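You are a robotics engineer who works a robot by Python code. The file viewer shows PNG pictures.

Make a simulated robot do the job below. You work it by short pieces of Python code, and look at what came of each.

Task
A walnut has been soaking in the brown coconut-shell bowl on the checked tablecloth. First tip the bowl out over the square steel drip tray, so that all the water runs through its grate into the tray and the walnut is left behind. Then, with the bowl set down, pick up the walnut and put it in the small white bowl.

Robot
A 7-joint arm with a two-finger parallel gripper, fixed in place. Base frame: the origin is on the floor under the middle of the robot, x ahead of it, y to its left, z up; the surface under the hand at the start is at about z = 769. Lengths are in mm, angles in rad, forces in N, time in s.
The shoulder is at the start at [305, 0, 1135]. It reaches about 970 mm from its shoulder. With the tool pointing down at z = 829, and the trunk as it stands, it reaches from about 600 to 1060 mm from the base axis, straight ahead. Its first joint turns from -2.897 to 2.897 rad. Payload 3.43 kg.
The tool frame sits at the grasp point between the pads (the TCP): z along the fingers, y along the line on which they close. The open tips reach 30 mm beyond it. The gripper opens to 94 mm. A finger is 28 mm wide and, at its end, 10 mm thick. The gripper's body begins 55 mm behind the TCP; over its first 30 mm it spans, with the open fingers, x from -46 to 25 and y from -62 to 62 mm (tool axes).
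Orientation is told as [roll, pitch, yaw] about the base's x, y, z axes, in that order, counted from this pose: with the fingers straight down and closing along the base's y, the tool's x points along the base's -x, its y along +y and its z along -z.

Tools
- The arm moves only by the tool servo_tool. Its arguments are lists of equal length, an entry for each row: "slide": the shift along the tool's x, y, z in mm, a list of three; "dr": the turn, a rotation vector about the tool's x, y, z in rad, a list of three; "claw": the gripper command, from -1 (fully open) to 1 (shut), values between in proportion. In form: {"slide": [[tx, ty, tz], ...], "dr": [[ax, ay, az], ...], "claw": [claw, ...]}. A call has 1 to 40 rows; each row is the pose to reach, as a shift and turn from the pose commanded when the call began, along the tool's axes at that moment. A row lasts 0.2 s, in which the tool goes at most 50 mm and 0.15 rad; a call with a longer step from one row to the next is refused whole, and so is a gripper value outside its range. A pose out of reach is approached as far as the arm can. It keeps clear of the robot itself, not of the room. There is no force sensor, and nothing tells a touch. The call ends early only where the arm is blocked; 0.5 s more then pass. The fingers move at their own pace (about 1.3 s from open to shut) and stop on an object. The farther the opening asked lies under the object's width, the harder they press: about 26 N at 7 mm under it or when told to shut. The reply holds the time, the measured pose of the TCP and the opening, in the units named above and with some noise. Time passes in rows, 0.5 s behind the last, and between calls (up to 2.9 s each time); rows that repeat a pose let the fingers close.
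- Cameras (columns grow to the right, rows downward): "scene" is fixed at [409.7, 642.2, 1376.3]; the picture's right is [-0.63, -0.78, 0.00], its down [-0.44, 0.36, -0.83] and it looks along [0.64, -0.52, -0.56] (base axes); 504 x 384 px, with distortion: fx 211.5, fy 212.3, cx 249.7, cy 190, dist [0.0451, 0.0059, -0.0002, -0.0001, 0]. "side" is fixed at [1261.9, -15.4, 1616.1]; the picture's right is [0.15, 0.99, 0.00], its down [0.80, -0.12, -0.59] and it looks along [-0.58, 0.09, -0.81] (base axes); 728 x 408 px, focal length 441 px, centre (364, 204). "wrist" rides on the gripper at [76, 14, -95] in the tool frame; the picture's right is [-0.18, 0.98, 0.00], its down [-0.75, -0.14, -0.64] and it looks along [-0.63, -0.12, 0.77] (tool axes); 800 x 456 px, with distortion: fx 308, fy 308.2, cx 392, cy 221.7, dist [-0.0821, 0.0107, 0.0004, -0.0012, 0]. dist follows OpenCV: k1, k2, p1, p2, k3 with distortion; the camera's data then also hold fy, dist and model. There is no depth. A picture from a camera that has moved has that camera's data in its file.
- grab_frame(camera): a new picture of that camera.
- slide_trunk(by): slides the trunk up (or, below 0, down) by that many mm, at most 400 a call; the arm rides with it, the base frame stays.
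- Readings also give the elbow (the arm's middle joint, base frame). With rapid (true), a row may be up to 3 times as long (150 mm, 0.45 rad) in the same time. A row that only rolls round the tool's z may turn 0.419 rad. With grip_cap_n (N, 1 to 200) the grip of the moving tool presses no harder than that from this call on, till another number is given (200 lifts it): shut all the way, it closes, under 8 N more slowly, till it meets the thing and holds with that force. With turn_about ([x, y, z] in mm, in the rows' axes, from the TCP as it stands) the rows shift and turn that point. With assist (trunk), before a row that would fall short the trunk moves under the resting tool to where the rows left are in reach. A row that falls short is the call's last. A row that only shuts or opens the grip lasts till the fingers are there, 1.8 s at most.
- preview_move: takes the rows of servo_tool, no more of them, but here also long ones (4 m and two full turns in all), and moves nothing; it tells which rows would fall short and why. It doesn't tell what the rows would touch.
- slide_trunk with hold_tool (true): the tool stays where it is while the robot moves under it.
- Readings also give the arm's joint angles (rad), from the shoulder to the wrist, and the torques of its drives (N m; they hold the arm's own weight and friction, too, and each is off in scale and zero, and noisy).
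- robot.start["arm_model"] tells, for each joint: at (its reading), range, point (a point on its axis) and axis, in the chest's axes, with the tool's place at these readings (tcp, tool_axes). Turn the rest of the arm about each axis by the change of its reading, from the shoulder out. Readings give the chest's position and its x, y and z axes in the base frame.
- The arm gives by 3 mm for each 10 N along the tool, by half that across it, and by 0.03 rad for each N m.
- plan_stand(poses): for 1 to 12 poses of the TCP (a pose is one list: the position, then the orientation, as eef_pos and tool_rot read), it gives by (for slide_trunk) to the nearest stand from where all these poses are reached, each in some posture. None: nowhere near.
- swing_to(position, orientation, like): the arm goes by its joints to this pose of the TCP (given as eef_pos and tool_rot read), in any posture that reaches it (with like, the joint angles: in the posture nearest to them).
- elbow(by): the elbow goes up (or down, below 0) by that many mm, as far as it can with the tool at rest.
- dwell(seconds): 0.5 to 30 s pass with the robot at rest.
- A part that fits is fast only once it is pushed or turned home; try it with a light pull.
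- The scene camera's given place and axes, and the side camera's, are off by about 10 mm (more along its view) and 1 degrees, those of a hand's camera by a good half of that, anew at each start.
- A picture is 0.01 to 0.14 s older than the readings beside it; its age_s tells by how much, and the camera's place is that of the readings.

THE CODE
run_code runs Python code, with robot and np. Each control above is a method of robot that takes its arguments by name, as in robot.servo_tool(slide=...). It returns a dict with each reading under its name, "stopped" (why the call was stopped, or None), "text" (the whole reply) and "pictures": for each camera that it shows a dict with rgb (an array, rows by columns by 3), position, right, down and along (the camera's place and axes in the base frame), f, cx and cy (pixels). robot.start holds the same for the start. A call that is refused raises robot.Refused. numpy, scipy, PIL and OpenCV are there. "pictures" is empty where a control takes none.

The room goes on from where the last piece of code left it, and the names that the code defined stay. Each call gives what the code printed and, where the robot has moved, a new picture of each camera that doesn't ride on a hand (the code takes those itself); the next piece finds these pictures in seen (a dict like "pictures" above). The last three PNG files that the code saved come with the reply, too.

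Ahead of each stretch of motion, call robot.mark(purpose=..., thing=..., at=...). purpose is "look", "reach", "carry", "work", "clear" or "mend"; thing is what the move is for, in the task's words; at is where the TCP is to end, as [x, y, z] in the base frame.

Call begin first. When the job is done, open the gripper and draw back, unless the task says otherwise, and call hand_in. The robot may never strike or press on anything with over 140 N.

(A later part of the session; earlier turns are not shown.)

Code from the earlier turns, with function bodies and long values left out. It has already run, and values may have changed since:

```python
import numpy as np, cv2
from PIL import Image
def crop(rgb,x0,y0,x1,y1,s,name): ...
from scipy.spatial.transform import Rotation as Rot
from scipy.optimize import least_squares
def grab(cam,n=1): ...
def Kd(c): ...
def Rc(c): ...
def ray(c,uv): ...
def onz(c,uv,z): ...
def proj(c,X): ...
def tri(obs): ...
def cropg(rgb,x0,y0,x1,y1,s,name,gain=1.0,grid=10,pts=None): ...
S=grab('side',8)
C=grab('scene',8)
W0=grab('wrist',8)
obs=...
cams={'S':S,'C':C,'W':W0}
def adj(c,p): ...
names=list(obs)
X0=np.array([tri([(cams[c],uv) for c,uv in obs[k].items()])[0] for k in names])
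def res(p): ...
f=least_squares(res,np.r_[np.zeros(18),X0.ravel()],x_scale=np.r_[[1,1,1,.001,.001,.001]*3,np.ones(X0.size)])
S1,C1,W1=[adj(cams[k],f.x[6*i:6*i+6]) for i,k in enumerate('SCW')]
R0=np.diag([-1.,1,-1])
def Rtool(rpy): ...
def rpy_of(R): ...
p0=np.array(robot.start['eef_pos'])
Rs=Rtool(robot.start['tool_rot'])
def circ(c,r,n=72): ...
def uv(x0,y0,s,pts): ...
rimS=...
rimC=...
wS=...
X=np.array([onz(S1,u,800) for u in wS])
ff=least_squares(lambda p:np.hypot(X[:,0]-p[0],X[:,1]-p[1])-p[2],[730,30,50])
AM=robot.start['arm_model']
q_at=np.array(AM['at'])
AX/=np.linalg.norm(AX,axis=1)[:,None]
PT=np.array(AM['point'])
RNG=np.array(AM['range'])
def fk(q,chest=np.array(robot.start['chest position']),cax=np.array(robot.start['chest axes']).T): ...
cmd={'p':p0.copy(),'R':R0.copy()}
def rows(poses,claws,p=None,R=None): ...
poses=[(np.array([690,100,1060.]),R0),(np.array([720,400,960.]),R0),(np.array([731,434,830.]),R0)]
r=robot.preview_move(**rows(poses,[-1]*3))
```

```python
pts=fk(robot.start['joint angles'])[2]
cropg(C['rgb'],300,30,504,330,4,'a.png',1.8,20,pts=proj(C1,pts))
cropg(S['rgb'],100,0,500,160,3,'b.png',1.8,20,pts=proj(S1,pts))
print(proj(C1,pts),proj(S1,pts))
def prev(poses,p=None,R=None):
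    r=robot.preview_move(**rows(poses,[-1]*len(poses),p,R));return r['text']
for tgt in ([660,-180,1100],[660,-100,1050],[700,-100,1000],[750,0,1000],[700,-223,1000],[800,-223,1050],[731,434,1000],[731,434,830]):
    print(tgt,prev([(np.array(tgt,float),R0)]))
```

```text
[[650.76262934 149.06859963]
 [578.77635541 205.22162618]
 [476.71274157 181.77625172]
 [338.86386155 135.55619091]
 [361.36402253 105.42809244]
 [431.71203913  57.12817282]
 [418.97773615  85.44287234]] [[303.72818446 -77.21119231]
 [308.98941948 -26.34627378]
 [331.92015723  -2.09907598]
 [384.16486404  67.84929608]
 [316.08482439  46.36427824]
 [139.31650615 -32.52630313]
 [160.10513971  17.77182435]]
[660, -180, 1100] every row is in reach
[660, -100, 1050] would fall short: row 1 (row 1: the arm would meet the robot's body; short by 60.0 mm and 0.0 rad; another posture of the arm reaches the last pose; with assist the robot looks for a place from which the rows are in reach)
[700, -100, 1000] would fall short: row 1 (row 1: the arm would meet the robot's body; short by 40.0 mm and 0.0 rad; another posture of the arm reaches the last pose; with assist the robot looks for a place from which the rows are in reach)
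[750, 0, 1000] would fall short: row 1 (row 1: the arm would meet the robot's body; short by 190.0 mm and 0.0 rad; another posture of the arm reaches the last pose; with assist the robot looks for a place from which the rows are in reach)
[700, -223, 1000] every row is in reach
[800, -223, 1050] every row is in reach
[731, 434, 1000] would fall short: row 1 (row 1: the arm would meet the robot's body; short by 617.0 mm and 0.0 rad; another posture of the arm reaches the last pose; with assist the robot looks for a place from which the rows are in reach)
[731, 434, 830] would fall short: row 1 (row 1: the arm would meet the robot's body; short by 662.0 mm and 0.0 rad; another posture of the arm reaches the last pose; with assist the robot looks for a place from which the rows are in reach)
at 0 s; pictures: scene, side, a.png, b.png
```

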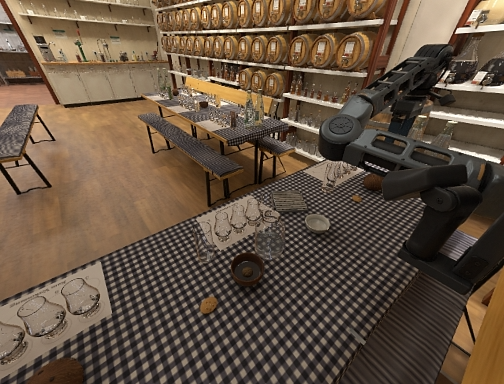

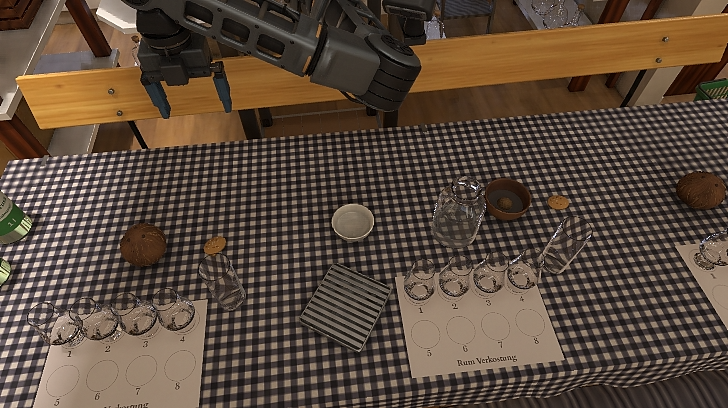

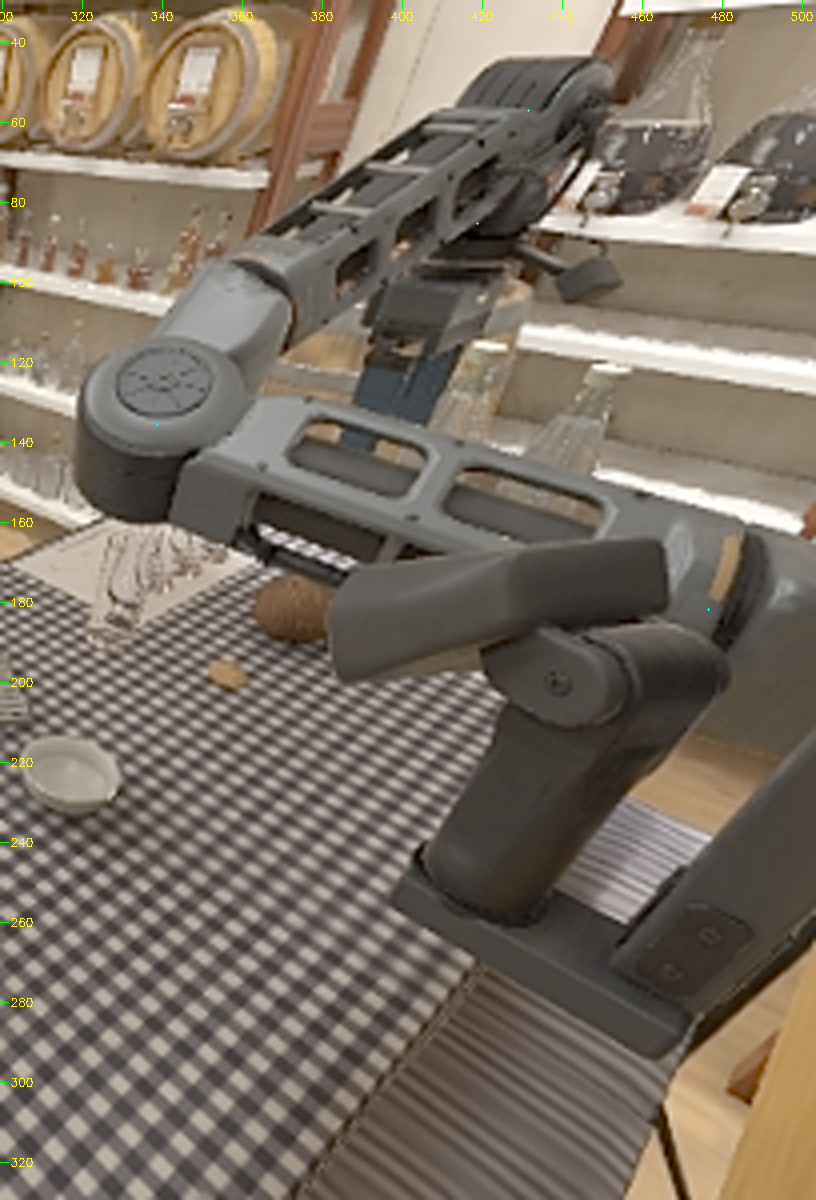

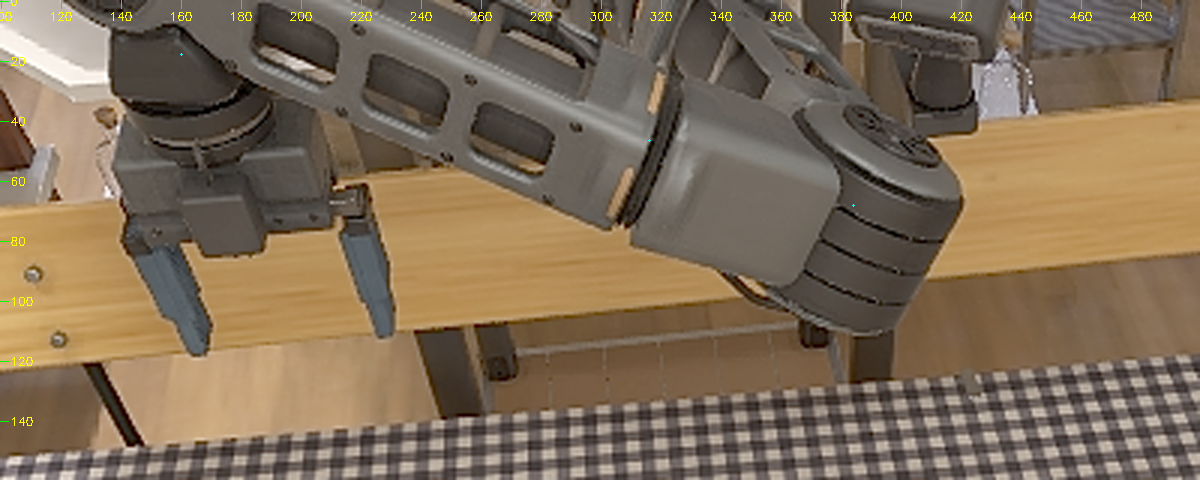

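```python
def Rz(a): return Rot.from_rotvec([0,0,a]).as_matrix()
def Rx(a): return Rot.from_rotvec([a,0,0]).as_matrix()
def Ry(a): return Rot.from_rotvec([0,a,0]).as_matrix()
CH0=np.array(robot.start['chest position'])
def ik(p,R,q0,q3=None,chest=CH0,w=0.02):
    def r(q):
        a,b,_=fk(q,chest)
        e=np.r_[(a-p)/100,Rot.from_matrix(b@R.T).as_rotvec()*3,(q-q0)*w*0.05]
        if q3 is not None: e=np.r_[e,(q[2]-q3)*0.3]
        return e
    f=least_squares(r,np.clip(q0,RNG[:,0]+.01,RNG[:,1]-.01),bounds=(RNG[:,0],RNG[:,1]))
    return f.x,np.linalg.norm(f.fun[:6])
lean=np.radians(11)
Rg=Rx(-lean)@R0   # tool z points down and to -y
print(Rg[:,2])
pg=np.array([731,434,829.])
qs=np.array(robot.start['joint angles'])
for nm,p,R in (('grasp',pg,Rg),('pre',pg+[0,10,120],Rg),('high',pg+[0,-20,200],Rg)):
  for q3 in (-0.8,-1.1,-1.4,-1.7,-2.0):
    q,e=ik(p,R,np.array([-.2,1.4,q3,1.3,1.5,-1.6,1.]),q3)
    ss=np.linspace(0,1,41);F=[fk(qs+(q-qs)*s) for s in ss];T=np.array([f[0] for f in F]);d=(p-p0)/np.linalg.norm(p-p0)
    dev=np.linalg.norm(np.cross(T-p0,d),axis=1).max()
    print(nm,q.round(2),round(e,3),'elbow',fk(q)[2][3].round(),'dev',dev.round(),'min elbow z',min(f[2][3][2] for f in F).round())
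print('head',tri([(S1,(424,15)),(C1,(384,188))]))
```

```text
[ 0.         -0.190809   -0.98162718]
grasp [-0.27  1.09 -1.14  1.33  0.95 -2.01  1.41] 0.017 elbow [647. 131. 962.] dev 417.0 min elbow z 962.0
grasp [-0.27  1.09 -1.15  1.33  0.96 -2.01  1.41] 0.003 elbow [648. 130. 963.] dev 418.0 min elbow z 963.0
grasp [-0.22  1.25 -1.4   1.34  1.21 -1.85  1.51] 0.0 elbow [ 672.  119. 1014.] dev 473.0 min elbow z 1014.0
grasp [-0.21  1.46 -1.7   1.34  1.49 -1.61  1.56] 0.0 elbow [ 688.  121. 1086.] dev 545.0 min elbow z 1086.0
grasp [-0.27  1.67 -2.    1.34  1.77 -1.37  1.54] 0.0 elbow [ 683.  141. 1158.] dev 611.0 min elbow z 1158.0
pre [-0.25  1.38 -1.26  1.34  1.3  -2.01  1.53] 0.017 elbow [ 681.  135. 1072.] dev 439.0 min elbow z 1072.0
pre [-0.26  1.39 -1.27  1.34  1.31 -2.01  1.53] 0.006 elbow [ 681.  136. 1073.] dev 439.0 min elbow z 1073.0
pre [-0.23  1.48 -1.4   1.34  1.44 -1.91  1.55] 0.0 elbow [ 687.  129. 1104.] dev 469.0 min elbow z 1104.0
pre [-0.23  1.69 -1.7   1.34  1.72 -1.67  1.55] 0.0 elbow [ 686.  128. 1179.] dev 535.0 min elbow z 1175.0
pre [-0.29  1.89 -2.    1.34  1.99 -1.44  1.49] 0.0 elbow [ 667.  143. 1246.] dev 591.0 min elbow z 1175.0
high [-0.17  1.57 -1.32  1.41  1.53 -2.01  1.58] 0.017 elbow [ 696.  105. 1143.] dev 444.0 min elbow z 1143.0
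high [-0.17  1.57 -1.32  1.41  1.53 -2.01  1.58] 0.007 elbow [ 695.  105. 1144.] dev 445.0 min elbow z 1144.0
high [-0.16  1.63 -1.4   1.41  1.61 -1.94  1.58] 0.0 elbow [ 695.  101. 1166.] dev 463.0 min elbow z 1166.0
high [-0.16  1.86 -1.7   1.41  1.87 -1.69  1.54] 0.0 elbow [ 682.   97. 1246.] dev 529.0 min elbow z 1175.0
high [-0.22  2.07 -2.    1.41  2.13 -1.47  1.44] 0.0 elbow [ 651.  112. 1312.] dev 581.0 min elbow z 1175.0
head (array([ 517.64153813,  204.58589372, 1145.29737761]), [array([0.8, 1.3]), array([ 1.5, -0.7])])
at 0 s; pictures: none, as the robot has not moved
```

```python
from scipy.optimize import minimize
qpre,_=ik(pg+[0,0,130],Rg,np.array([-.2,1.4,-1.5,1.3,1.5,-1.6,1.5]),-1.5)
def leg(qa,qb,n=13):
    F=[fk(qa+(qb-qa)*s) for s in np.linspace(0,1,n)]
    T=np.array([f[0] for f in F]);E=np.array([f[2][3] for f in F]);d=T[-1]-T[0];L=np.linalg.norm(d);d/=L
    s=np.clip((T-T[0])@d,0,L);dev=np.linalg.norm(T-T[0]-s[:,None]*d,axis=1).max()
    ang=sum(Rot.from_matrix(F[i][1].T@F[i+1][1]).magnitude() for i in range(n-1))
    return dict(dev=dev,L=np.linalg.norm(np.diff(T,axis=0),axis=1).sum(),LE=np.linalg.norm(np.diff(E,axis=0),axis=1).sum(),ang=ang,ez=E[:,2].min(),T=T,E=E,F=F)
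for q3m in (-0.3,-0.6,-0.9):
    def mk(x): return np.r_[x[:2],q3m,x[2:]]
    def cost(x):
        q=mk(x);a=leg(qs,q);b=leg(q,qpre,7)
        return a['L']+b['L']+.4*(a['LE']+b['LE'])+150*(a['ang']+b['ang'])+.3*max(0,a['dev']-150)**2+.3*max(0,985-min(a['ez'],b['ez']))**2
    x0=np.array([-.1,1.2,1.2,0.3,-1.8,0.])
    o=minimize(cost,x0,method='L-BFGS-B',bounds=[(-.2,1),(0.5,2),(.3,2.4),(-2.7,2.7),(-1.95,1.95),(-2.9,2.9)],options=dict(maxiter=40))
    q=mk(o.x);a=leg(qs,q);b=leg(q,qpre)
    print(q.round(2),round(o.fun),'tcp',fk(q)[0].round(),'z axis',fk(q)[1][:,2].round(2),'rpy',rpy_of(fk(q)[1]).round(2),{k:round(a[k],1) for k in ('dev','L','ang','ez')},{k:round(b[k],1) for k in ('dev','L','ang','ez')})
    print(a['T'][::2].round().tolist())
```

```text
[-0.2   1.47 -0.3   1.1  -0.72 -1.95 -0.07] 1731 tcp [1015.   83. 1302.] z axis [ 0.56 -0.68 -0.48] rpy [-0.9  -0.69  0.23] {'dev': np.float64(155.0), 'L': np.float64(622.1), 'ang': 1.1, 'ez': np.float64(1133.1)} {'dev': np.float64(152.0), 'L': np.float64(668.7), 'ang': 1.6, 'ez': np.float64(1133.1)}
[[658.0, -224.0, 1133.0], [726.0, -234.0, 1216.0], [793.0, -206.0, 1294.0], [858.0, -146.0, 1352.0], [918.0, -67.0, 1374.0], [971.0, 15.0, 1357.0], [1015.0, 83.0, 1302.0]]
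[-0.2   1.11 -0.6   1.82 -1.11 -1.95 -0.21] 1887 tcp [ 858.  165. 1272.] z axis [ 0.71 -0.7   0.01] rpy [-1.59 -0.9   0.8 ] {'dev': np.float64(154.7), 'L': np.float64(589.8), 'ang': 1.8, 'ez': np.float64(984.2)} {'dev': np.float64(143.5), 'L': np.float64(551.9), 'ang': 2.2, 'ez': np.float64(984.2)}
[[658.0, -224.0, 1133.0], [685.0, -230.0, 1204.0], [719.0, -202.0, 1272.0], [758.0, -141.0, 1324.0], [799.0, -52.0, 1346.0], [835.0, 54.0, 1329.0], [858.0, 165.0, 1272.0]]
[-0.13  1.13 -0.9   2.35 -1.31 -1.95 -0.48] 2053 tcp [ 672.  169. 1318.] z axis [ 0.74 -0.54  0.4 ] rpy [-2.23 -0.87  1.47] {'dev': np.float64(153.5), 'L': np.float64(568.4), 'ang': 2.3, 'ez': np.float64(983.4)} {'dev': np.float64(148.9), 'L': np.float64(588.5), 'ang': 2.7, 'ez': np.float64(983.4)}
[[658.0, -224.0, 1133.0], [653.0, -229.0, 1213.0], [653.0, -197.0, 1288.0], [660.0, -133.0, 1346.0], [669.0, -43.0, 1374.0], [676.0, 62.0, 1366.0], [672.0, 169.0, 1318.0]]
at 0 s; pictures: none, as the robot has not moved
```

```python
for q3m,x0 in ((-0.3,[-.1,1.2,.8,0.,-1.8,0.]),(-0.5,[-.1,1.2,.8,0.,-1.8,0.]),(-0.4,[-.2,1.0,1.2,0.,-1.9,-0.5]),(-0.7,[-.1,1.3,.6,0.,-1.8,0.])):
    def mk(x): return np.r_[x[:2],q3m,x[2:]]
    def cost(x):
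        q=mk(x);a=leg(qs,q);b=leg(q,qpre,7)
        return a['L']+b['L']+.3*(a['LE']+b['LE'])+300*(a['ang']+b['ang'])+.3*max(0,a['dev']-172)**2+.3*max(0,985-min(a['ez'],b['ez']))**2
    o=minimize(cost,x0,method='L-BFGS-B',bounds=[(-.25,1),(0.5,2),(.3,2.4),(-2.7,2.7),(-1.93,1.95),(-2.9,2.9)],options=dict(maxiter=60))
    q=mk(o.x);a=leg(qs,q);b=leg(q,qpre)
    print(q.round(2),round(o.fun),'tcp',fk(q)[0].round(),'z axis',fk(q)[1][:,2].round(2),'rpy',rpy_of(fk(q)[1]).round(2),{k:float(round(a[k],1)) for k in ('dev','L','ang','ez')},{k:float(round(b[k],1)) for k in ('dev','L','ang','ez')})
    print(a['T'][::2].round().tolist())
# servo-only alternatives
for path in ([([950,-150,1080],Ry(-.4)@R0),([1050,100,1080],Ry(-.4)@R0),([950,350,1060],Ry(-.2)@R0),([731,440,1000],Rg)],
             [([900,-200,1200],Ry(-.9)@R0),([1100,100,1250],Ry(-1.)@R0),([1000,400,1200],Ry(-.7)@R0),([731,440,1000],Rg)]):
    print(prev([(np.array(a,float),b) for a,b in path]))
```

```text
[-0.24  1.49 -0.3   0.95 -0.55 -1.93  0.05] 2043 tcp [1041.  129. 1253.] z axis [ 0.55 -0.57 -0.61] rpy [-0.73 -0.62  0.19] {'dev': 177.7, 'L': 683.1, 'ang': 1.0, 'ez': 1140.4} {'dev': 138.5, 'L': 616.7, 'ang': 1.4, 'ez': 1136.2}
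[[658.0, -224.0, 1133.0], [739.0, -231.0, 1219.0], [818.0, -193.0, 1299.0], [891.0, -120.0, 1351.0], [955.0, -27.0, 1361.0], [1006.0, 62.0, 1326.0], [1041.0, 129.0, 1253.0]]
[-0.18  1.65 -0.5   0.84 -0.48 -1.93  0.07] 2190 tcp [1034.  104. 1333.] z axis [ 0.55 -0.69 -0.47] rpy [-0.92 -0.67  0.24] {'dev': 179.9, 'L': 700.5, 'ang': 1.2, 'ez': 1175.3} {'dev': 130.3, 'L': 657.7, 'ang': 1.4, 'ez': 1136.2}
[[658.0, -224.0, 1133.0], [739.0, -233.0, 1241.0], [814.0, -191.0, 1343.0], [881.0, -112.0, 1412.0], [940.0, -18.0, 1431.0], [992.0, 61.0, 1400.0], [1034.0, 104.0, 1333.0]]
[-0.21  1.53 -0.4   0.97 -0.54 -1.93  0.05] 2109 tcp [1033.  127. 1290.] z axis [ 0.59 -0.62 -0.51] rpy [-0.85 -0.68  0.25] {'dev': 179.6, 'L': 689.9, 'ang': 1.1, 'ez': 1153.5} {'dev': 132.1, 'L': 624.8, 'ang': 1.4, 'ez': 1136.2}
[[658.0, -224.0, 1133.0], [736.0, -232.0, 1227.0], [811.0, -194.0, 1315.0], [880.0, -119.0, 1375.0], [942.0, -25.0, 1391.0], [994.0, 63.0, 1360.0], [1033.0, 127.0, 1290.0]]
[-0.15  1.11 -0.7   1.68 -1.   -1.93 -0.02] 2453 tcp [ 906.  182. 1233.] z axis [ 0.72 -0.69  0.01] rpy [-1.59 -0.89  0.82] {'dev': 181.8, 'L': 654.3, 'ang': 1.8, 'ez': 983.8} {'dev': 124.9, 'L': 507.8, 'ang': 2.0, 'ez': 983.8}
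[[658.0, -224.0, 1133.0], [692.0, -233.0, 1212.0], [734.0, -202.0, 1287.0], [783.0, -134.0, 1338.0], [833.0, -37.0, 1351.0], [878.0, 74.0, 1316.0], [906.0, 182.0, 1233.0]]
would fall short: row 3, 4 (row 3: the arm would meet the robot's body; short by 71.0 mm and 0.052 rad; another posture of the arm reaches the last pose; with assist the robot looks for a place from which the rows are in reach)
would fall short: row 2, 3, 4 (row 2: the arm would meet the robot's body; short by 249.0 mm and 0.07 rad; another posture of the arm reaches the last pose; with assist the robot looks for a place from which the rows are in reach)
at 0 s; pictures: scene, side
```

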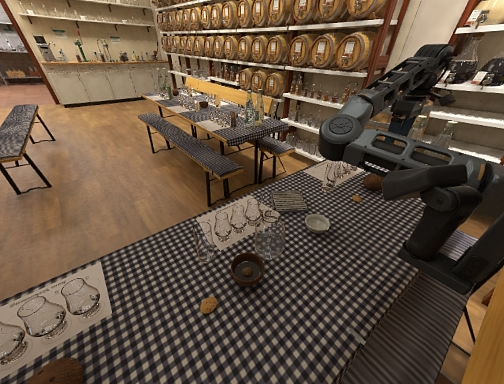

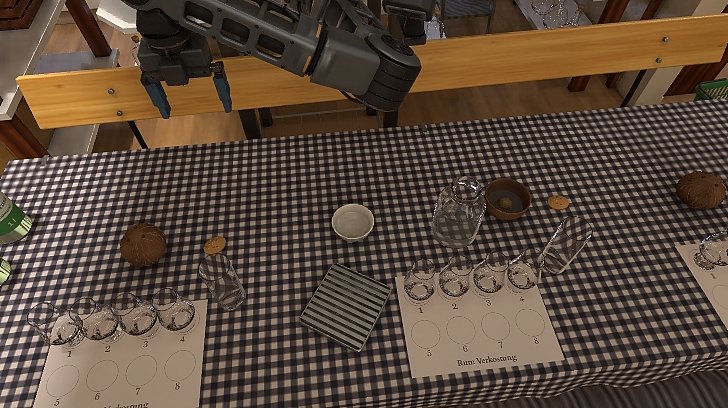

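```python
import time,re,itertools
def short(t):
    m=re.search(r'\(row (\d+): ([^;]*); short by ([\d.]+)',t);return 'OK' if m is None else m.groups()
def tcp_from_w(az,rad,zw,pitch,roll=0):
    w=np.array([305+rad*np.cos(az),rad*np.sin(az),zw]);R=Rz(az)@Ry(-pitch)@Rx(roll)@Rz(-az)@R0
    return (w+205*R[:,2],R)
t0=time.time()
for rad,zw,pit in itertools.product((660,700,730),(1150,1250),(0.1,0.5)):
    rr=np.sqrt(rad**2-(zw-1135)**2)
    path=[tcp_from_w(a,rr,zw,pit) for a in np.radians([-10,10,25,38])]+[(np.array([731,440,960.]),Rg),(pg,Rg)]
    print(rad,zw,pit,[p[0].round().tolist() for p in path[:4]],short(prev(path)),round(time.time()-t0))
```

```text
660 1150 0.1 [[975.0, -118.0, 946.0], [975.0, 118.0, 946.0], [922.0, 288.0, 946.0], [841.0, 419.0, 946.0]] ('3', "the arm would meet the robot's body", '120.0') 1
660 1150 0.5 [[1052.0, -132.0, 970.0], [1052.0, 132.0, 970.0], [992.0, 320.0, 970.0], [902.0, 467.0, 970.0]] ('3', "the arm would meet the robot's body", '143.0') 2
660 1250 0.1 [[965.0, -116.0, 1046.0], [965.0, 116.0, 1046.0], [913.0, 283.0, 1046.0], [833.0, 413.0, 1046.0]] ('2', "the arm would meet the robot's body", '62.0') 3
660 1250 0.5 [[1042.0, -130.0, 1070.0], [1042.0, 130.0, 1070.0], [983.0, 316.0, 1070.0], [895.0, 461.0, 1070.0]] ('3', "the arm would meet the robot's body", '12.0') 4
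700 1150 0.1 [[1014.0, -125.0, 946.0], [1014.0, 125.0, 946.0], [958.0, 304.0, 946.0], [873.0, 443.0, 946.0]] ('3', "the arm would meet the robot's body", '46.0') 5
700 1150 0.5 [[1091.0, -139.0, 970.0], [1091.0, 139.0, 970.0], [1028.0, 337.0, 970.0], [934.0, 491.0, 970.0]] ('3', "the arm would meet the robot's body", '40.0') 5
700 1250 0.1 [[1005.0, -123.0, 1046.0], [1005.0, 123.0, 1046.0], [949.0, 300.0, 1046.0], [865.0, 438.0, 1046.0]] ('2', "the arm would meet the robot's body", '99.0') 7
700 1250 0.5 [[1082.0, -137.0, 1070.0], [1082.0, 137.0, 1070.0], [1020.0, 333.0, 1070.0], [927.0, 486.0, 1070.0]] ('4', "the arm would meet the robot's body", '77.0') 7
730 1150 0.1 [[1044.0, -130.0, 946.0], [1044.0, 130.0, 946.0], [985.0, 317.0, 946.0], [896.0, 462.0, 946.0]] ('3', "the arm would meet the robot's body", '194.0') 8
730 1150 0.5 [[1121.0, -144.0, 970.0], [1121.0, 144.0, 970.0], [1056.0, 350.0, 970.0], [958.0, 510.0, 970.0]] ('3', "the arm would meet the robot's body", '217.0') 9
730 1250 0.1 [[1035.0, -129.0, 1046.0], [1035.0, 129.0, 1046.0], [977.0, 313.0, 1046.0], [889.0, 456.0, 1046.0]] ('2', "the arm would meet the robot's body", '64.0') 10
730 1250 0.5 [[1112.0, -142.0, 1070.0], [1112.0, 142.0, 1070.0], [1047.0, 346.0, 1070.0], [951.0, 504.0, 1070.0]] ('2', "the arm would meet the robot's body", '82.0') 11
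at 0 s; pictures: scene, side
```

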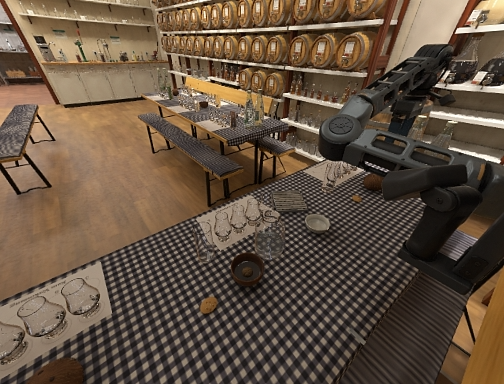

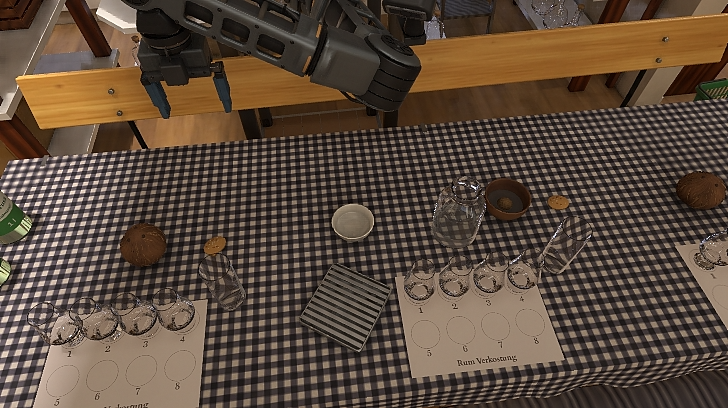

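```python
qm=np.array([-0.2,1.47,-0.38,1.02,-0.6,-1.92,0.02])
a=leg(qs,qm,25);b=leg(qm,qpre,25)
print(a['dev'],a['ez'],b['dev'],b['ez']);print(b['T'][::3].round().tolist())
pm,Rm,_=fk(qm);print(pm,rpy_of(Rm))
assert a['dev']<180
LOG=[]
def show(r):
    print({k:r[k] for k in ('stopped','t','eef_pos','tool_rot','width','joint angles','elbow','chest position','joint torques')});LOG.append(r)
robot.mark(purpose='reach',thing='brown coconut-shell bowl',at=[731,434,829])
r=robot.swing_to(position=pm.tolist(),orientation=rpy_of(Rm).tolist(),like=qm.tolist());show(r);print(r['text'])
cmd={'p':pm.copy(),'R':Rm.copy()}
```

```text
177.55918856274292 1130.2170490038877 136.87976501853828 1130.2170490038877
[[1036.0, 112.0, 1269.0], [1034.0, 185.0, 1260.0], [1019.0, 257.0, 1240.0], [992.0, 323.0, 1208.0], [954.0, 379.0, 1165.0], [906.0, 420.0, 1114.0], [851.0, 442.0, 1059.0], [791.0, 446.0, 1006.0], [731.0, 434.0, 959.0]]
[1036.14396697  112.48886678 1268.57629813] [-0.88991828 -0.66018827  0.2631814 ]
{'stopped': None, 't': 3.9, 'eef_pos': [1037.5, 112.0, 1268.5], 'tool_rot': [-0.889, -0.656, 0.263], 'width': 93.9, 'joint angles': [-0.199, 1.48, -0.379, 1.018, -0.597, -1.927, 0.012], 'elbow': [700.8, 94.8, 1132.1], 'chest position': [306.5, -0.7, 1129.8], 'joint torques': [0.24, 30.2, 4.9, 5.73, -0.95, 0.55, 0.0]}
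t: 3.9
eef_pos: [1037.5, 112.0, 1268.5]
tool_rot: [-0.889, -0.656, 0.263]
width: 93.9
joint angles: [-0.199, 1.48, -0.379, 1.018, -0.597, -1.927, 0.012]
joint torques: [0.24, 30.2, 4.9, 5.73, -0.95, 0.55, 0.0]
elbow: [700.8, 94.8, 1132.1]
trunk travel left (down, up): [-250.0, 240.0]
chest position: [306.5, -0.7, 1129.8]
chest axes: [[1.0, 0.0, -0.0018], [0.0, 1.0, -0.0005], [0.0018, 0.0005, 1.0]]
at 4 s; pictures: scene, side
```

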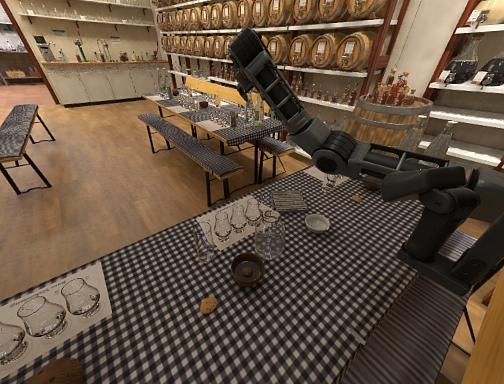

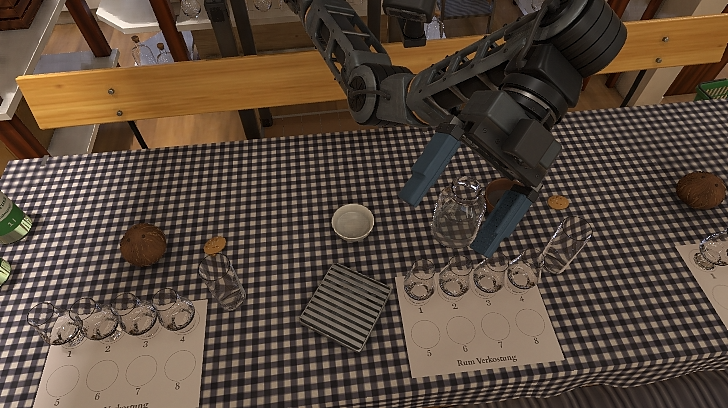

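```python
Wm=grab('wrist',4);Sm=grab('side',4);Cm=grab('scene',4);rm=r
Image.fromarray(Wm['rgb']).save('a.png')
from scipy.interpolate import CubicSpline
from scipy.spatial.transform import RotationSpline
def smooth(keys,vmax=40,wmax=0.11,ease=True,nmin=2):
    # keys: list of (p,R); returns rows along a spline, eased at both ends
    P=np.array([k[0] for k in keys],float);Rr=Rot.from_matrix([k[1] for k in keys])
    d=np.r_[0,np.cumsum([max(np.linalg.norm(P[i+1]-P[i])/vmax,(Rr[i].inv()*Rr[i+1]).magnitude()/wmax) for i in range(len(P)-1)])]
    cs=CubicSpline(d,P,bc_type='natural');rs=RotationSpline(d,Rr)
    u=np.linspace(0,d[-1],400);pp=cs(u);rr=rs(u)
    c=np.r_[0,np.cumsum(np.maximum(np.linalg.norm(np.diff(pp,axis=0),axis=1)/vmax,(rr[:-1].inv()*rr[1:]).magnitude()/wmax))]
    n=max(nmin,int(np.ceil(c[-1]+(2 if ease else 0))))
    v=np.minimum(1,np.minimum((np.arange(n)+1)/3,(n-np.arange(n))/3)) if ease else np.ones(n)
    s=np.cumsum(v)/v.sum()*c[-1];uu=np.interp(s,c,u)
    return [(cs(x),rs(x).as_matrix()) for x in uu]
ppre=np.array([728,452,945.])
F=b['F']
keys=[(cmd['p'],cmd['R']),(np.array([985,290,1200.]),F[8][1]),(np.array([850,425,1090.]),F[17][1]),(ppre,Rg)]
path=smooth(keys,42);print(len(path));print(short(prev(path)))
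print(short(prev(path+[(pg,Rg)])))
print([p.round().tolist() for p,_ in path])
```

```text
17
OK
OK
[[1034.0, 125.0, 1264.0], [1029.0, 151.0, 1255.0], [1021.0, 189.0, 1242.0], [1011.0, 226.0, 1227.0], [998.0, 262.0, 1213.0], [981.0, 297.0, 1197.0], [961.0, 328.0, 1180.0], [937.0, 357.0, 1162.0], [912.0, 382.0, 1142.0], [884.0, 404.0, 1121.0], [856.0, 422.0, 1096.0], [829.0, 434.0, 1068.0], [802.0, 443.0, 1039.0], [777.0, 448.0, 1008.0], [753.0, 450.0, 977.0], [736.0, 451.0, 956.0], [728.0, 452.0, 945.0]]
at 4 s; pictures: scene, side, a.png
```

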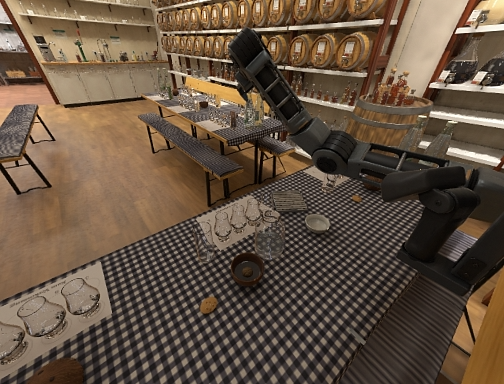

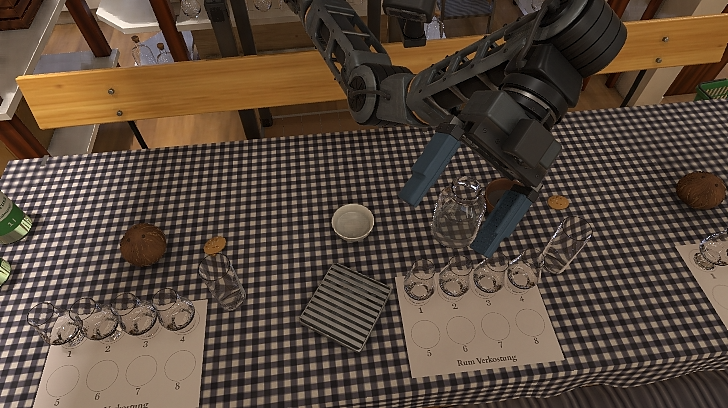

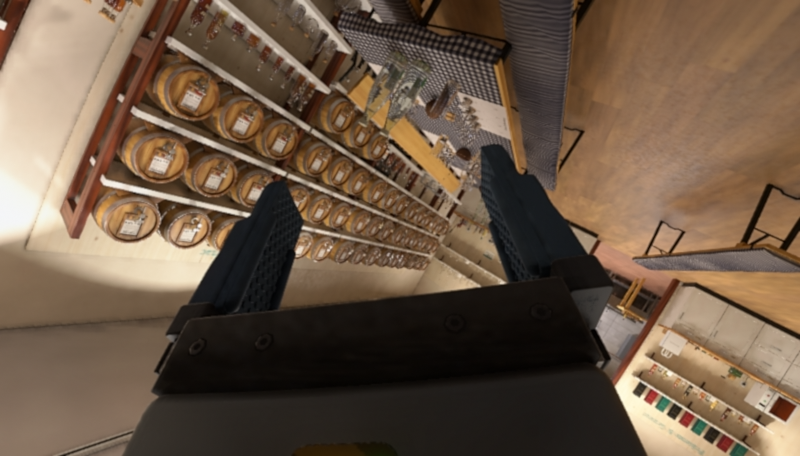

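```python
def clawof(w): return 1-2*w/94
def go(path,claws,**kw):
    if np.isscalar(claws): claws=[claws]*len(path)
    r=robot.servo_tool(**rows(path,claws),**kw);show(r)
    if r['stopped'] is None: cmd['p'],cmd['R']=path[-1][0].copy(),path[-1][1].copy()
    else: print('STOPPED',r['text'])
    print('err',(np.array(r['eef_pos'])-path[-1][0]).round(1),Rot.from_matrix(Rtool(r['tool_rot'])@path[-1][1].T).as_rotvec().round(3))
    return r
robot.mark(purpose='reach',thing='brown coconut-shell bowl',at=[731,434,829])
n=len(path)
r=go(path,np.interp(np.arange(n),[0,4,n-3,n],[-1,-1,clawof(36),clawof(36)]))
W2=grab('wrist',6);S2=grab('side',6);C2=grab('scene',6);r2=r
cropg(W2['rgb'],0,0,800,456,2,'a.png',1.5,50)
```

```text
{'stopped': None, 't': 6.3, 'eef_pos': [900.5, 388.2, 1133.9], 'tool_rot': [-0.164, -0.63, 0.214], 'width': 65.2, 'joint angles': [-0.698, 1.185, 0.002, 1.382, -0.48, -2.016, 0.204], 'elbow': [603.2, 249.1, 1018.6], 'chest position': [307.2, 1.2, 1134.1], 'joint torques': [0.72, 28.67, 1.67, 5.72, -0.51, 0.36, 0.02]}
err [172.5 -63.8 188.9] [ 0.094 -0.625  0.216]
at 6 s; pictures: scene, side, a.png
```

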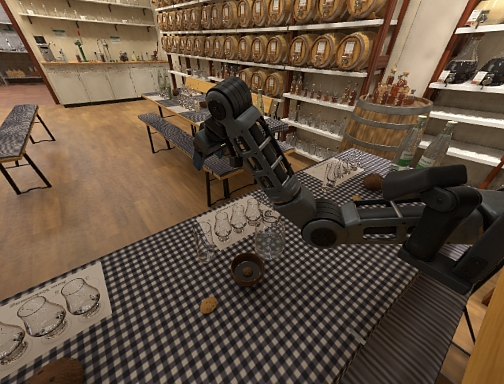

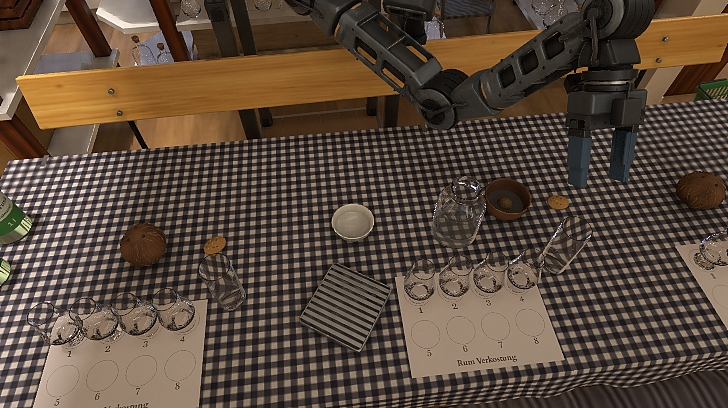

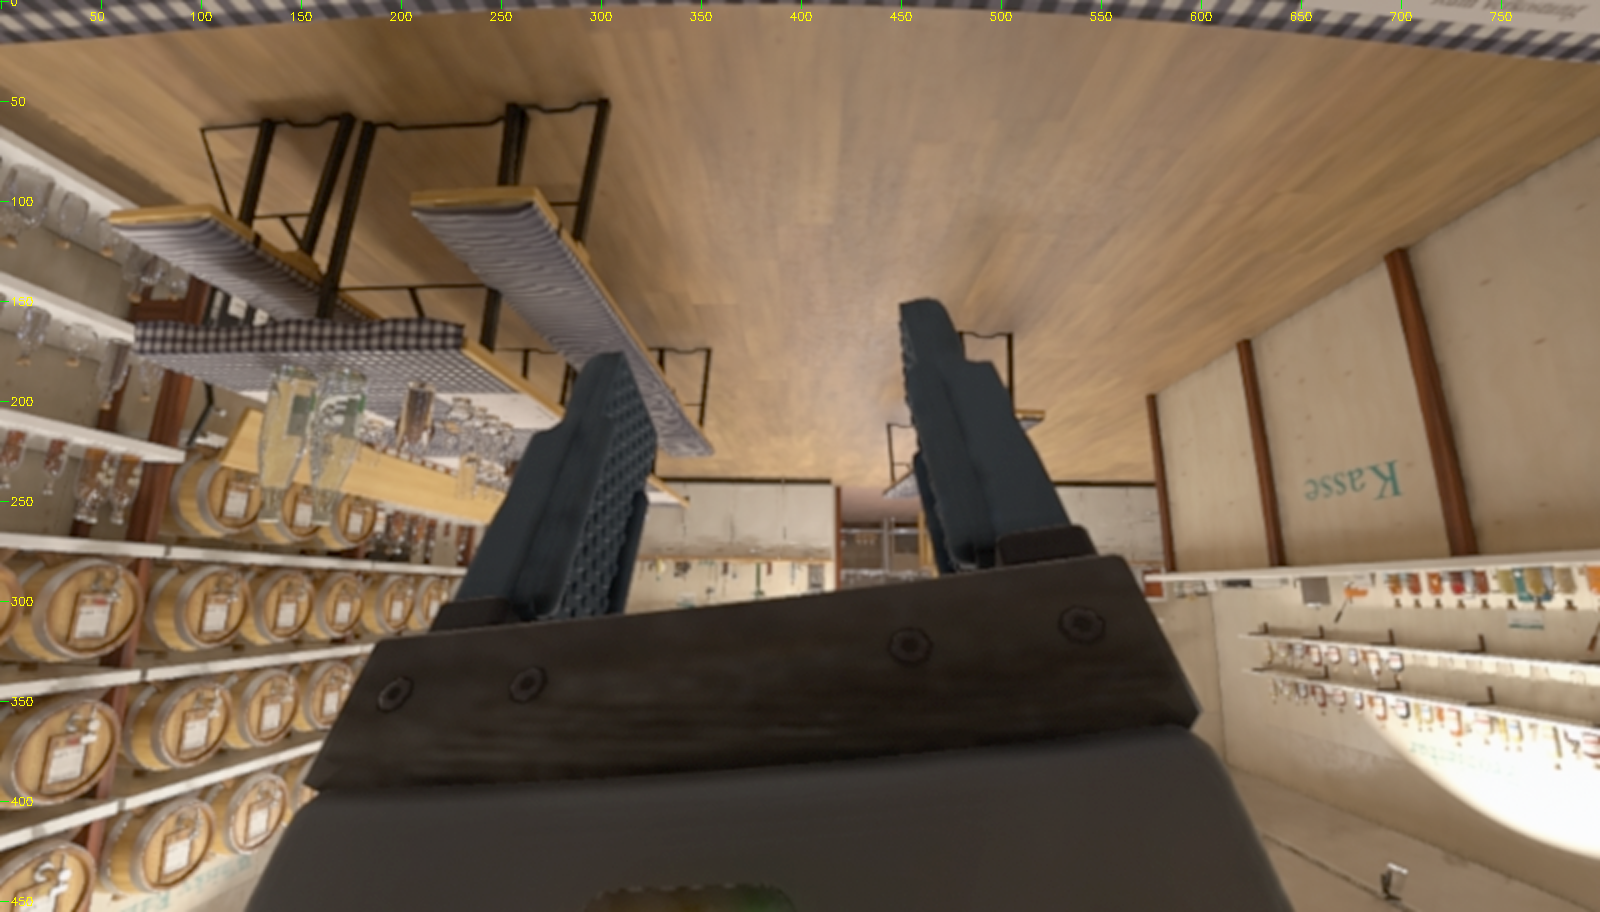

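```python
print(r['text'])
qc=np.array(r['joint angles']);ch=np.array(r['chest position'])
for z in (945,980):
  for q3 in (-1.4,-1.6,-1.8):
    p=ppre.copy();p[2]=z
    q,e=ik(p,Rg,qpre,q3);a=leg(qc,q,21)
    print(z,q.round(2),round(e,3),'dev',round(a['dev']),'ez',round(a['ez']));print('  T',a['T'][::4].round().tolist());print('  E',a['E'][::4].round().tolist())
```

```text
t: 6.3
eef_pos: [900.5, 388.2, 1133.9]
tool_rot: [-0.164, -0.63, 0.214]
width: 65.2
joint angles: [-0.698, 1.185, 0.002, 1.382, -0.48, -2.016, 0.204]
joint torques: [0.72, 28.67, 1.67, 5.72, -0.51, 0.36, 0.02]
elbow: [603.2, 249.1, 1018.6]
out of reach, approached as far as the arm can: row 10 (row 10: the arm would meet the robot's body; short by 27.0 mm and 0.07 rad)
joints allow a turn about the tool's z of: [0.0, -3.142]
trunk travel left (down, up): [-250.0, 240.0]
chest position: [307.2, 1.2, 1134.1]
chest axes: [[1.0, 0.0001, -0.0016], [-0.0001, 1.0, -0.0009], [0.0016, 0.0009, 1.0]]
945 [-0.25  1.47 -1.4   1.32  1.43 -1.9   1.56] 0.0 dev 129 ez 1019
  T [[900.0, 386.0, 1134.0], [868.0, 458.0, 1159.0], [825.0, 509.0, 1142.0], [783.0, 528.0, 1089.0], [750.0, 508.0, 1016.0], [728.0, 452.0, 945.0]]
  E [[602.0, 248.0, 1019.0], [622.0, 233.0, 1040.0], [639.0, 214.0, 1059.0], [656.0, 192.0, 1075.0], [671.0, 167.0, 1089.0], [684.0, 137.0, 1102.0]]
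945 [-0.24  1.61 -1.6   1.32  1.62 -1.75  1.56] 0.0 dev 169 ez 1019
  T [[900.0, 386.0, 1134.0], [861.0, 474.0, 1179.0], [808.0, 536.0, 1166.0], [762.0, 555.0, 1106.0], [737.0, 525.0, 1022.0], [728.0, 452.0, 945.0]]
  E [[602.0, 248.0, 1019.0], [623.0, 235.0, 1051.0], [642.0, 217.0, 1080.0], [658.0, 194.0, 1105.0], [673.0, 167.0, 1128.0], [686.0, 134.0, 1151.0]]
945 [-0.26  1.75 -1.8   1.32  1.8  -1.59  1.54] 0.0 dev 210 ez 1019
  T [[900.0, 386.0, 1134.0], [850.0, 492.0, 1197.0], [783.0, 565.0, 1187.0], [734.0, 584.0, 1115.0], [718.0, 541.0, 1022.0], [728.0, 452.0, 945.0]]
  E [[602.0, 248.0, 1019.0], [623.0, 238.0, 1061.0], [641.0, 223.0, 1100.0], [656.0, 201.0, 1135.0], [669.0, 173.0, 1167.0], [679.0, 139.0, 1199.0]]
980 [-0.26  1.54 -1.4   1.31  1.49 -1.92  1.56] 0.0 dev 133 ez 1019
  T [[900.0, 386.0, 1134.0], [866.0, 460.0, 1167.0], [820.0, 511.0, 1157.0], [778.0, 529.0, 1110.0], [747.0, 508.0, 1044.0], [728.0, 452.0, 980.0]]
  E [[602.0, 248.0, 1019.0], [622.0, 234.0, 1046.0], [641.0, 216.0, 1069.0], [657.0, 194.0, 1091.0], [672.0, 168.0, 1110.0], [685.0, 138.0, 1128.0]]
980 [-0.25  1.68 -1.6   1.31  1.68 -1.76  1.56] 0.0 dev 171 ez 1019
  T [[900.0, 386.0, 1134.0], [859.0, 475.0, 1186.0], [803.0, 537.0, 1181.0], [757.0, 555.0, 1127.0], [733.0, 524.0, 1049.0], [728.0, 452.0, 980.0]]
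  E [[602.0, 248.0, 1019.0], [624.0, 236.0, 1056.0], [643.0, 218.0, 1090.0], [659.0, 195.0, 1121.0], [673.0, 167.0, 1150.0], [684.0, 134.0, 1177.0]]
980 [-0.26  1.82 -1.8   1.31  1.86 -1.61  1.53] 0.0 dev 211 ez 1019
  T [[900.0, 386.0, 1134.0], [848.0, 493.0, 1205.0], [778.0, 565.0, 1201.0], [728.0, 583.0, 1135.0], [715.0, 539.0, 1048.0], [728.0, 452.0, 980.0]]
  E [[602.0, 248.0, 1019.0], [624.0, 239.0, 1067.0], [641.0, 223.0, 1110.0], [655.0, 201.0, 1150.0], [667.0, 173.0, 1187.0], [674.0, 138.0, 1224.0]]
at 6 s; pictures: none, as the robot has not moved
```

```python
def jac(q,ch=CH0):
    p,R,_=fk(q,ch);J=np.zeros((6,7))
    for i in range(7):
        d=q.copy();d[i]+=1e-5;a,b,_=fk(d,ch)
        J[:3,i]=(a-p)/1e-5/1000;J[3:,i]=Rot.from_matrix(b@R.T).as_rotvec()/1e-5
    return J,p,R
def simik(q,path,qn=None,k=0,ch=CH0,sub=4,mid=0):
    q=np.array(q,float);out=[]
    p_,R_,_=fk(q,ch)
    for p,R in path:
        for s in range(1,sub+1):
            pt=p_+(p-p_)*s/sub;Rt=Rot.from_rotvec(Rot.from_matrix(R@R_.T).as_rotvec()*s/sub).as_matrix()@R_
            for it in range(3):
                J,a,b=jac(q,ch);e=np.r_[(pt-a)/1000,Rot.from_matrix(Rt@b.T).as_rotvec()]
                Jp=np.linalg.pinv(J);dq=Jp@e
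                if qn is not None and it==0: dq+=(np.eye(7)-Jp@J)@(qn-q)*k/sub
                q=np.clip(q+dq,RNG[:,0],RNG[:,1])
        p_,R_=p,R;out.append(q.copy())
    return np.array(out)
print(qc)
for nm,qn,k in (('minnorm',None,0),('start.05',qs,.05),('start.2',qs,.2),('mid.05',RNG.mean(1),.05),('mid.3',RNG.mean(1),.3)):
    o=simik(rm['joint angles'],path[:10],qn,k);print(nm,o[[2,5,8,9]].round(2).tolist())
```

```text
[-6.980e-01  1.185e+00  2.000e-03  1.382e+00 -4.800e-01 -2.016e+00
  2.040e-01]
minnorm [[-0.29, 1.4, -0.33, 1.14, -0.53, -1.92, 0.1], [-0.43, 1.28, -0.25, 1.29, -0.42, -1.9, 0.21], [-0.59, 1.21, -0.17, 1.36, -0.33, -2.01, 0.3], [-0.66, 1.18, -0.1, 1.37, -0.35, -2.01, 0.31]]
start.05 [[-0.39, 1.37, -0.14, 1.14, -0.72, -1.85, 0.0], [-0.64, 1.27, 0.09, 1.29, -0.75, -1.78, 0.02], [-0.88, 1.23, 0.31, 1.36, -0.78, -1.86, 0.02], [-0.95, 1.22, 0.38, 1.37, -0.81, -1.91, 0.03]]
start.2 [[-0.61, 1.39, 0.27, 1.14, -1.1, -1.66, -0.15], [-0.94, 1.38, 0.63, 1.29, -1.19, -1.49, -0.18], [-1.17, 1.42, 0.86, 1.36, -1.25, -1.53, -0.18], [-1.23, 1.43, 0.93, 1.37, -1.29, -1.57, -0.16]]
mid.05 [[-0.3, 1.39, -0.31, 1.14, -0.55, -1.91, 0.08], [-0.45, 1.28, -0.21, 1.29, -0.46, -1.89, 0.18], [-0.62, 1.2, -0.12, 1.36, -0.38, -2.01, 0.27], [-0.69, 1.18, -0.05, 1.37, -0.39, -2.01, 0.28]]
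mid.3 [[-0.35, 1.38, -0.22, 1.14, -0.64, -1.88, 0.04], [-0.52, 1.27, -0.11, 1.29, -0.56, -1.86, 0.12], [-0.66, 1.2, -0.04, 1.36, -0.46, -1.99, 0.21], [-0.72, 1.18, 0.0, 1.37, -0.45, -2.01, 0.24]]
at 6 s; pictures: none, as the robot has not moved
```

```python
ppre=np.array([728,455,950.])
q,e=ik(ppre,Rg,qpre,-1.55);a=leg(qc,q,21);print(q.round(2),a['dev'])
robot.mark(purpose='reach',thing='brown coconut-shell bowl',at=[731,434,829])
try:
    r=robot.swing_to(position=ppre.tolist(),orientation=rpy_of(Rg).tolist(),like=q.tolist());show(r);print(r['text'])
    cmd={'p':ppre.copy(),'R':Rg.copy()}
    W3=grab('wrist',6);S3=grab('side',6);C3=grab('scene',6);r3=r
    cropg(W3['rgb'],0,0,800,456,2,'a.png',1.5,50)
except robot.Refused as ex: print('refused',ex)
def go(path,claws,**kw):
    if np.isscalar(claws): claws=[claws]*len(path)
    r=robot.servo_tool(**rows(path,claws),**kw);show(r)
    bad=r['stopped'] is not None or 'out of reach' in r['text']
    if not bad: cmd['p'],cmd['R']=path[-1][0].copy(),path[-1][1].copy()
    else:
        print('SHORT/STOPPED',r['text']);cmd['p'],cmd['R']=np.array(r['eef_pos']),Rtool(r['tool_rot'])
    print('err',(np.array(r['eef_pos'])-path[-1][0]).round(1),Rot.from_matrix(Rtool(r['tool_rot'])@path[-1][1].T).as_rotvec().round(3))
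    r['bad']=bad
    return r
```

```text
[-0.25  1.59 -1.55  1.31  1.58 -1.79  1.56] 158.6629688108563
{'stopped': None, 't': 9.8, 'eef_pos': [727.3, 454.4, 950.1], 'tool_rot': [-0.192, 0.001, 0.003], 'width': 65.2, 'joint angles': [-0.248, 1.557, -1.496, 1.323, 1.538, -1.834, 1.566], 'elbow': [685.7, 137.6, 1131.1], 'chest position': [306.6, 1.0, 1130.6], 'joint torques': [0.09, 25.69, 12.71, 0.16, -0.27, -0.39, -0.06]}
t: 9.8
eef_pos: [727.3, 454.4, 950.1]
tool_rot: [-0.192, 0.001, 0.003]
width: 65.2
joint angles: [-0.248, 1.557, -1.496, 1.323, 1.538, -1.834, 1.566]
joint torques: [0.09, 25.69, 12.71, 0.16, -0.27, -0.39, -0.06]
elbow: [685.7, 137.6, 1131.1]
trunk travel left (down, up): [-250.0, 240.0]
chest position: [306.6, 1.0, 1130.6]
chest axes: [[1.0, 0.0, -0.0016], [0.0, 1.0, -0.0009], [0.0016, 0.0009, 1.0]]
at 10 s; pictures: scene, side, a.png
```

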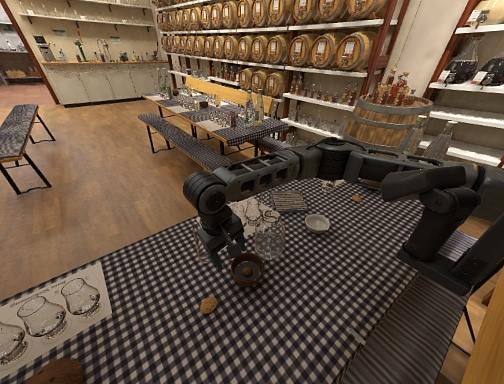

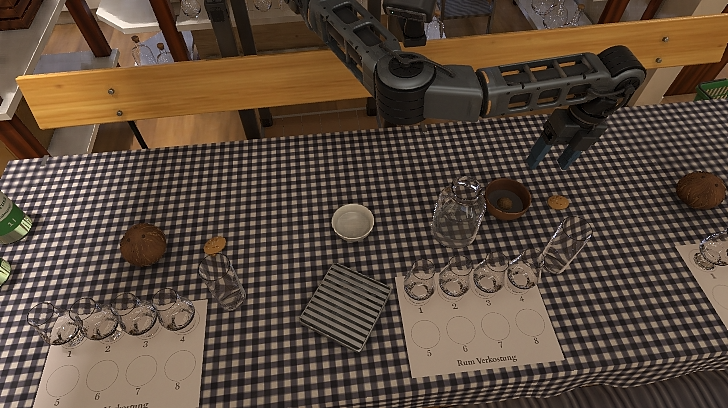

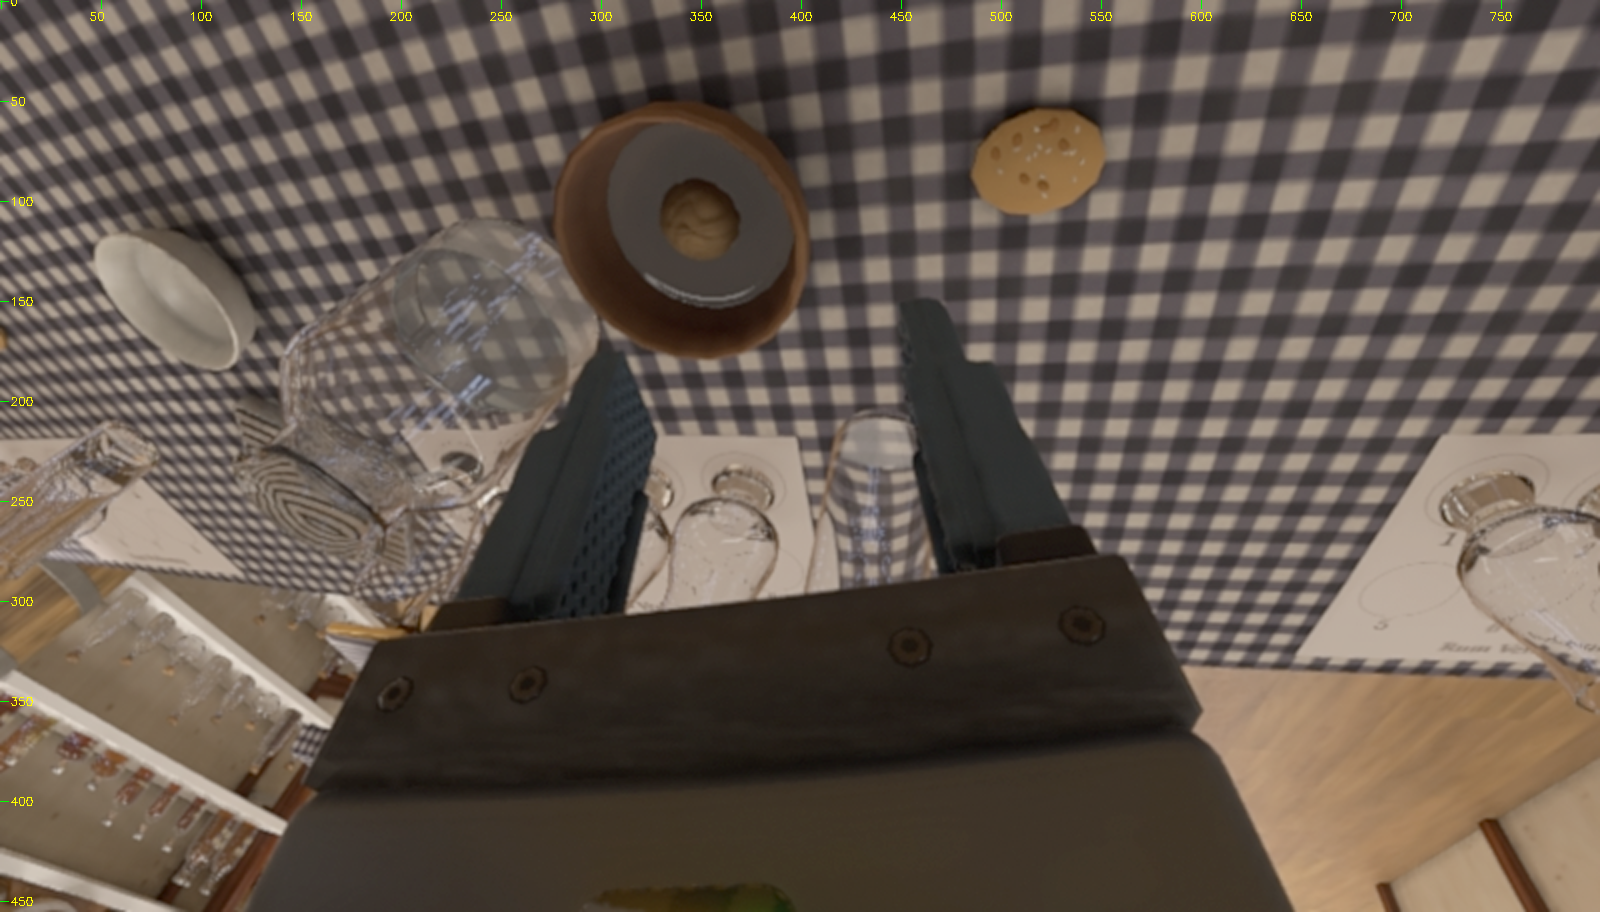

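```python
cropg(W3['rgb'],265,40,425,190,8,'a.png',1.6,10)
def tile(items,name,s,gain=1.7,cols=4,h=20):
    ims=[]
    for lab,rgb,(u,v),pts in items:
        x0,y0=int(round(u))-h,int(round(v))-h
        pad=cv2.copyMakeBorder(rgb,60,60,60,60,cv2.BORDER_CONSTANT)
        sub=(np.clip((pad[y0+60:y0+60+2*h,x0+60:x0+60+2*h]/255.)**(1/gain),0,1)*255).astype(np.uint8)
        im=cv2.resize(sub,(2*h*s,2*h*s),interpolation=cv2.INTER_CUBIC)
        for x in range((x0+4)//5*5,x0+2*h,5):
            X=int((x-x0+.5)*s);cv2.line(im,(X,0),(X,6),(0,255,0),1)
            if x%10==0: cv2.putText(im,str(x),(X-12,18),0,.4,(255,255,0),1)
        for y in range((y0+4)//5*5,y0+2*h,5):
            Y=int((y-y0+.5)*s);cv2.line(im,(0,Y),(6,Y),(0,255,0),1)
            if y%10==0: cv2.putText(im,str(y),(8,Y+4),0,.4,(255,255,0),1)
        for p in pts: cv2.circle(im,(int((p[0]-x0+.5)*s),int((p[1]-y0+.5)*s)),2,(255,0,0),-1)
        cv2.putText(im,f'{lab} o=({x0},{y0})',(5,2*h*s-6),0,.45,(0,255,255),1);ims.append(im)
    while len(ims)%cols: ims.append(np.zeros_like(ims[0]))
    Image.fromarray(np.vstack([np.hstack(ims[i:i+cols]) for i in range(0,len(ims),cols)])).save(name)
def pose(r): return np.array(r['eef_pos']),Rtool(r['tool_rot'])
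items=[]
for lab,im,rr in (('0',S,robot.start),('m',Sm,rm),('2',S2,r2),('3',S3,r3)):
    p,R=pose(rr)
    for sg in (-1,1):
        pts=proj(S1,[p+R@np.array([x,sg*(rr['width']/2+y),30]) for x in (-8,8) for y in (0,10)])
        items.append((lab,im['rgb'],pts.mean(0),pts))
tile(items,'b.png',8)
items=[('P1d',W3['rgb'],(398,218),[]),('P3a',W3['rgb'],(720,217),[]),('P3b',W3['rgb'],(648,328),[]),('P2c',W3['rgb'],(120,287),[]),
('P3aS',S['rgb'],(675,245),[]),('P3aC',C['rgb'],(112,316),[]),('P3bC',C['rgb'],(100,262),[]),('P2cC',C['rgb'],(303,171),[])]
tile(items,'c.png',8)
```

```text
at 10 s; pictures: a.png, b.png, c.png
```

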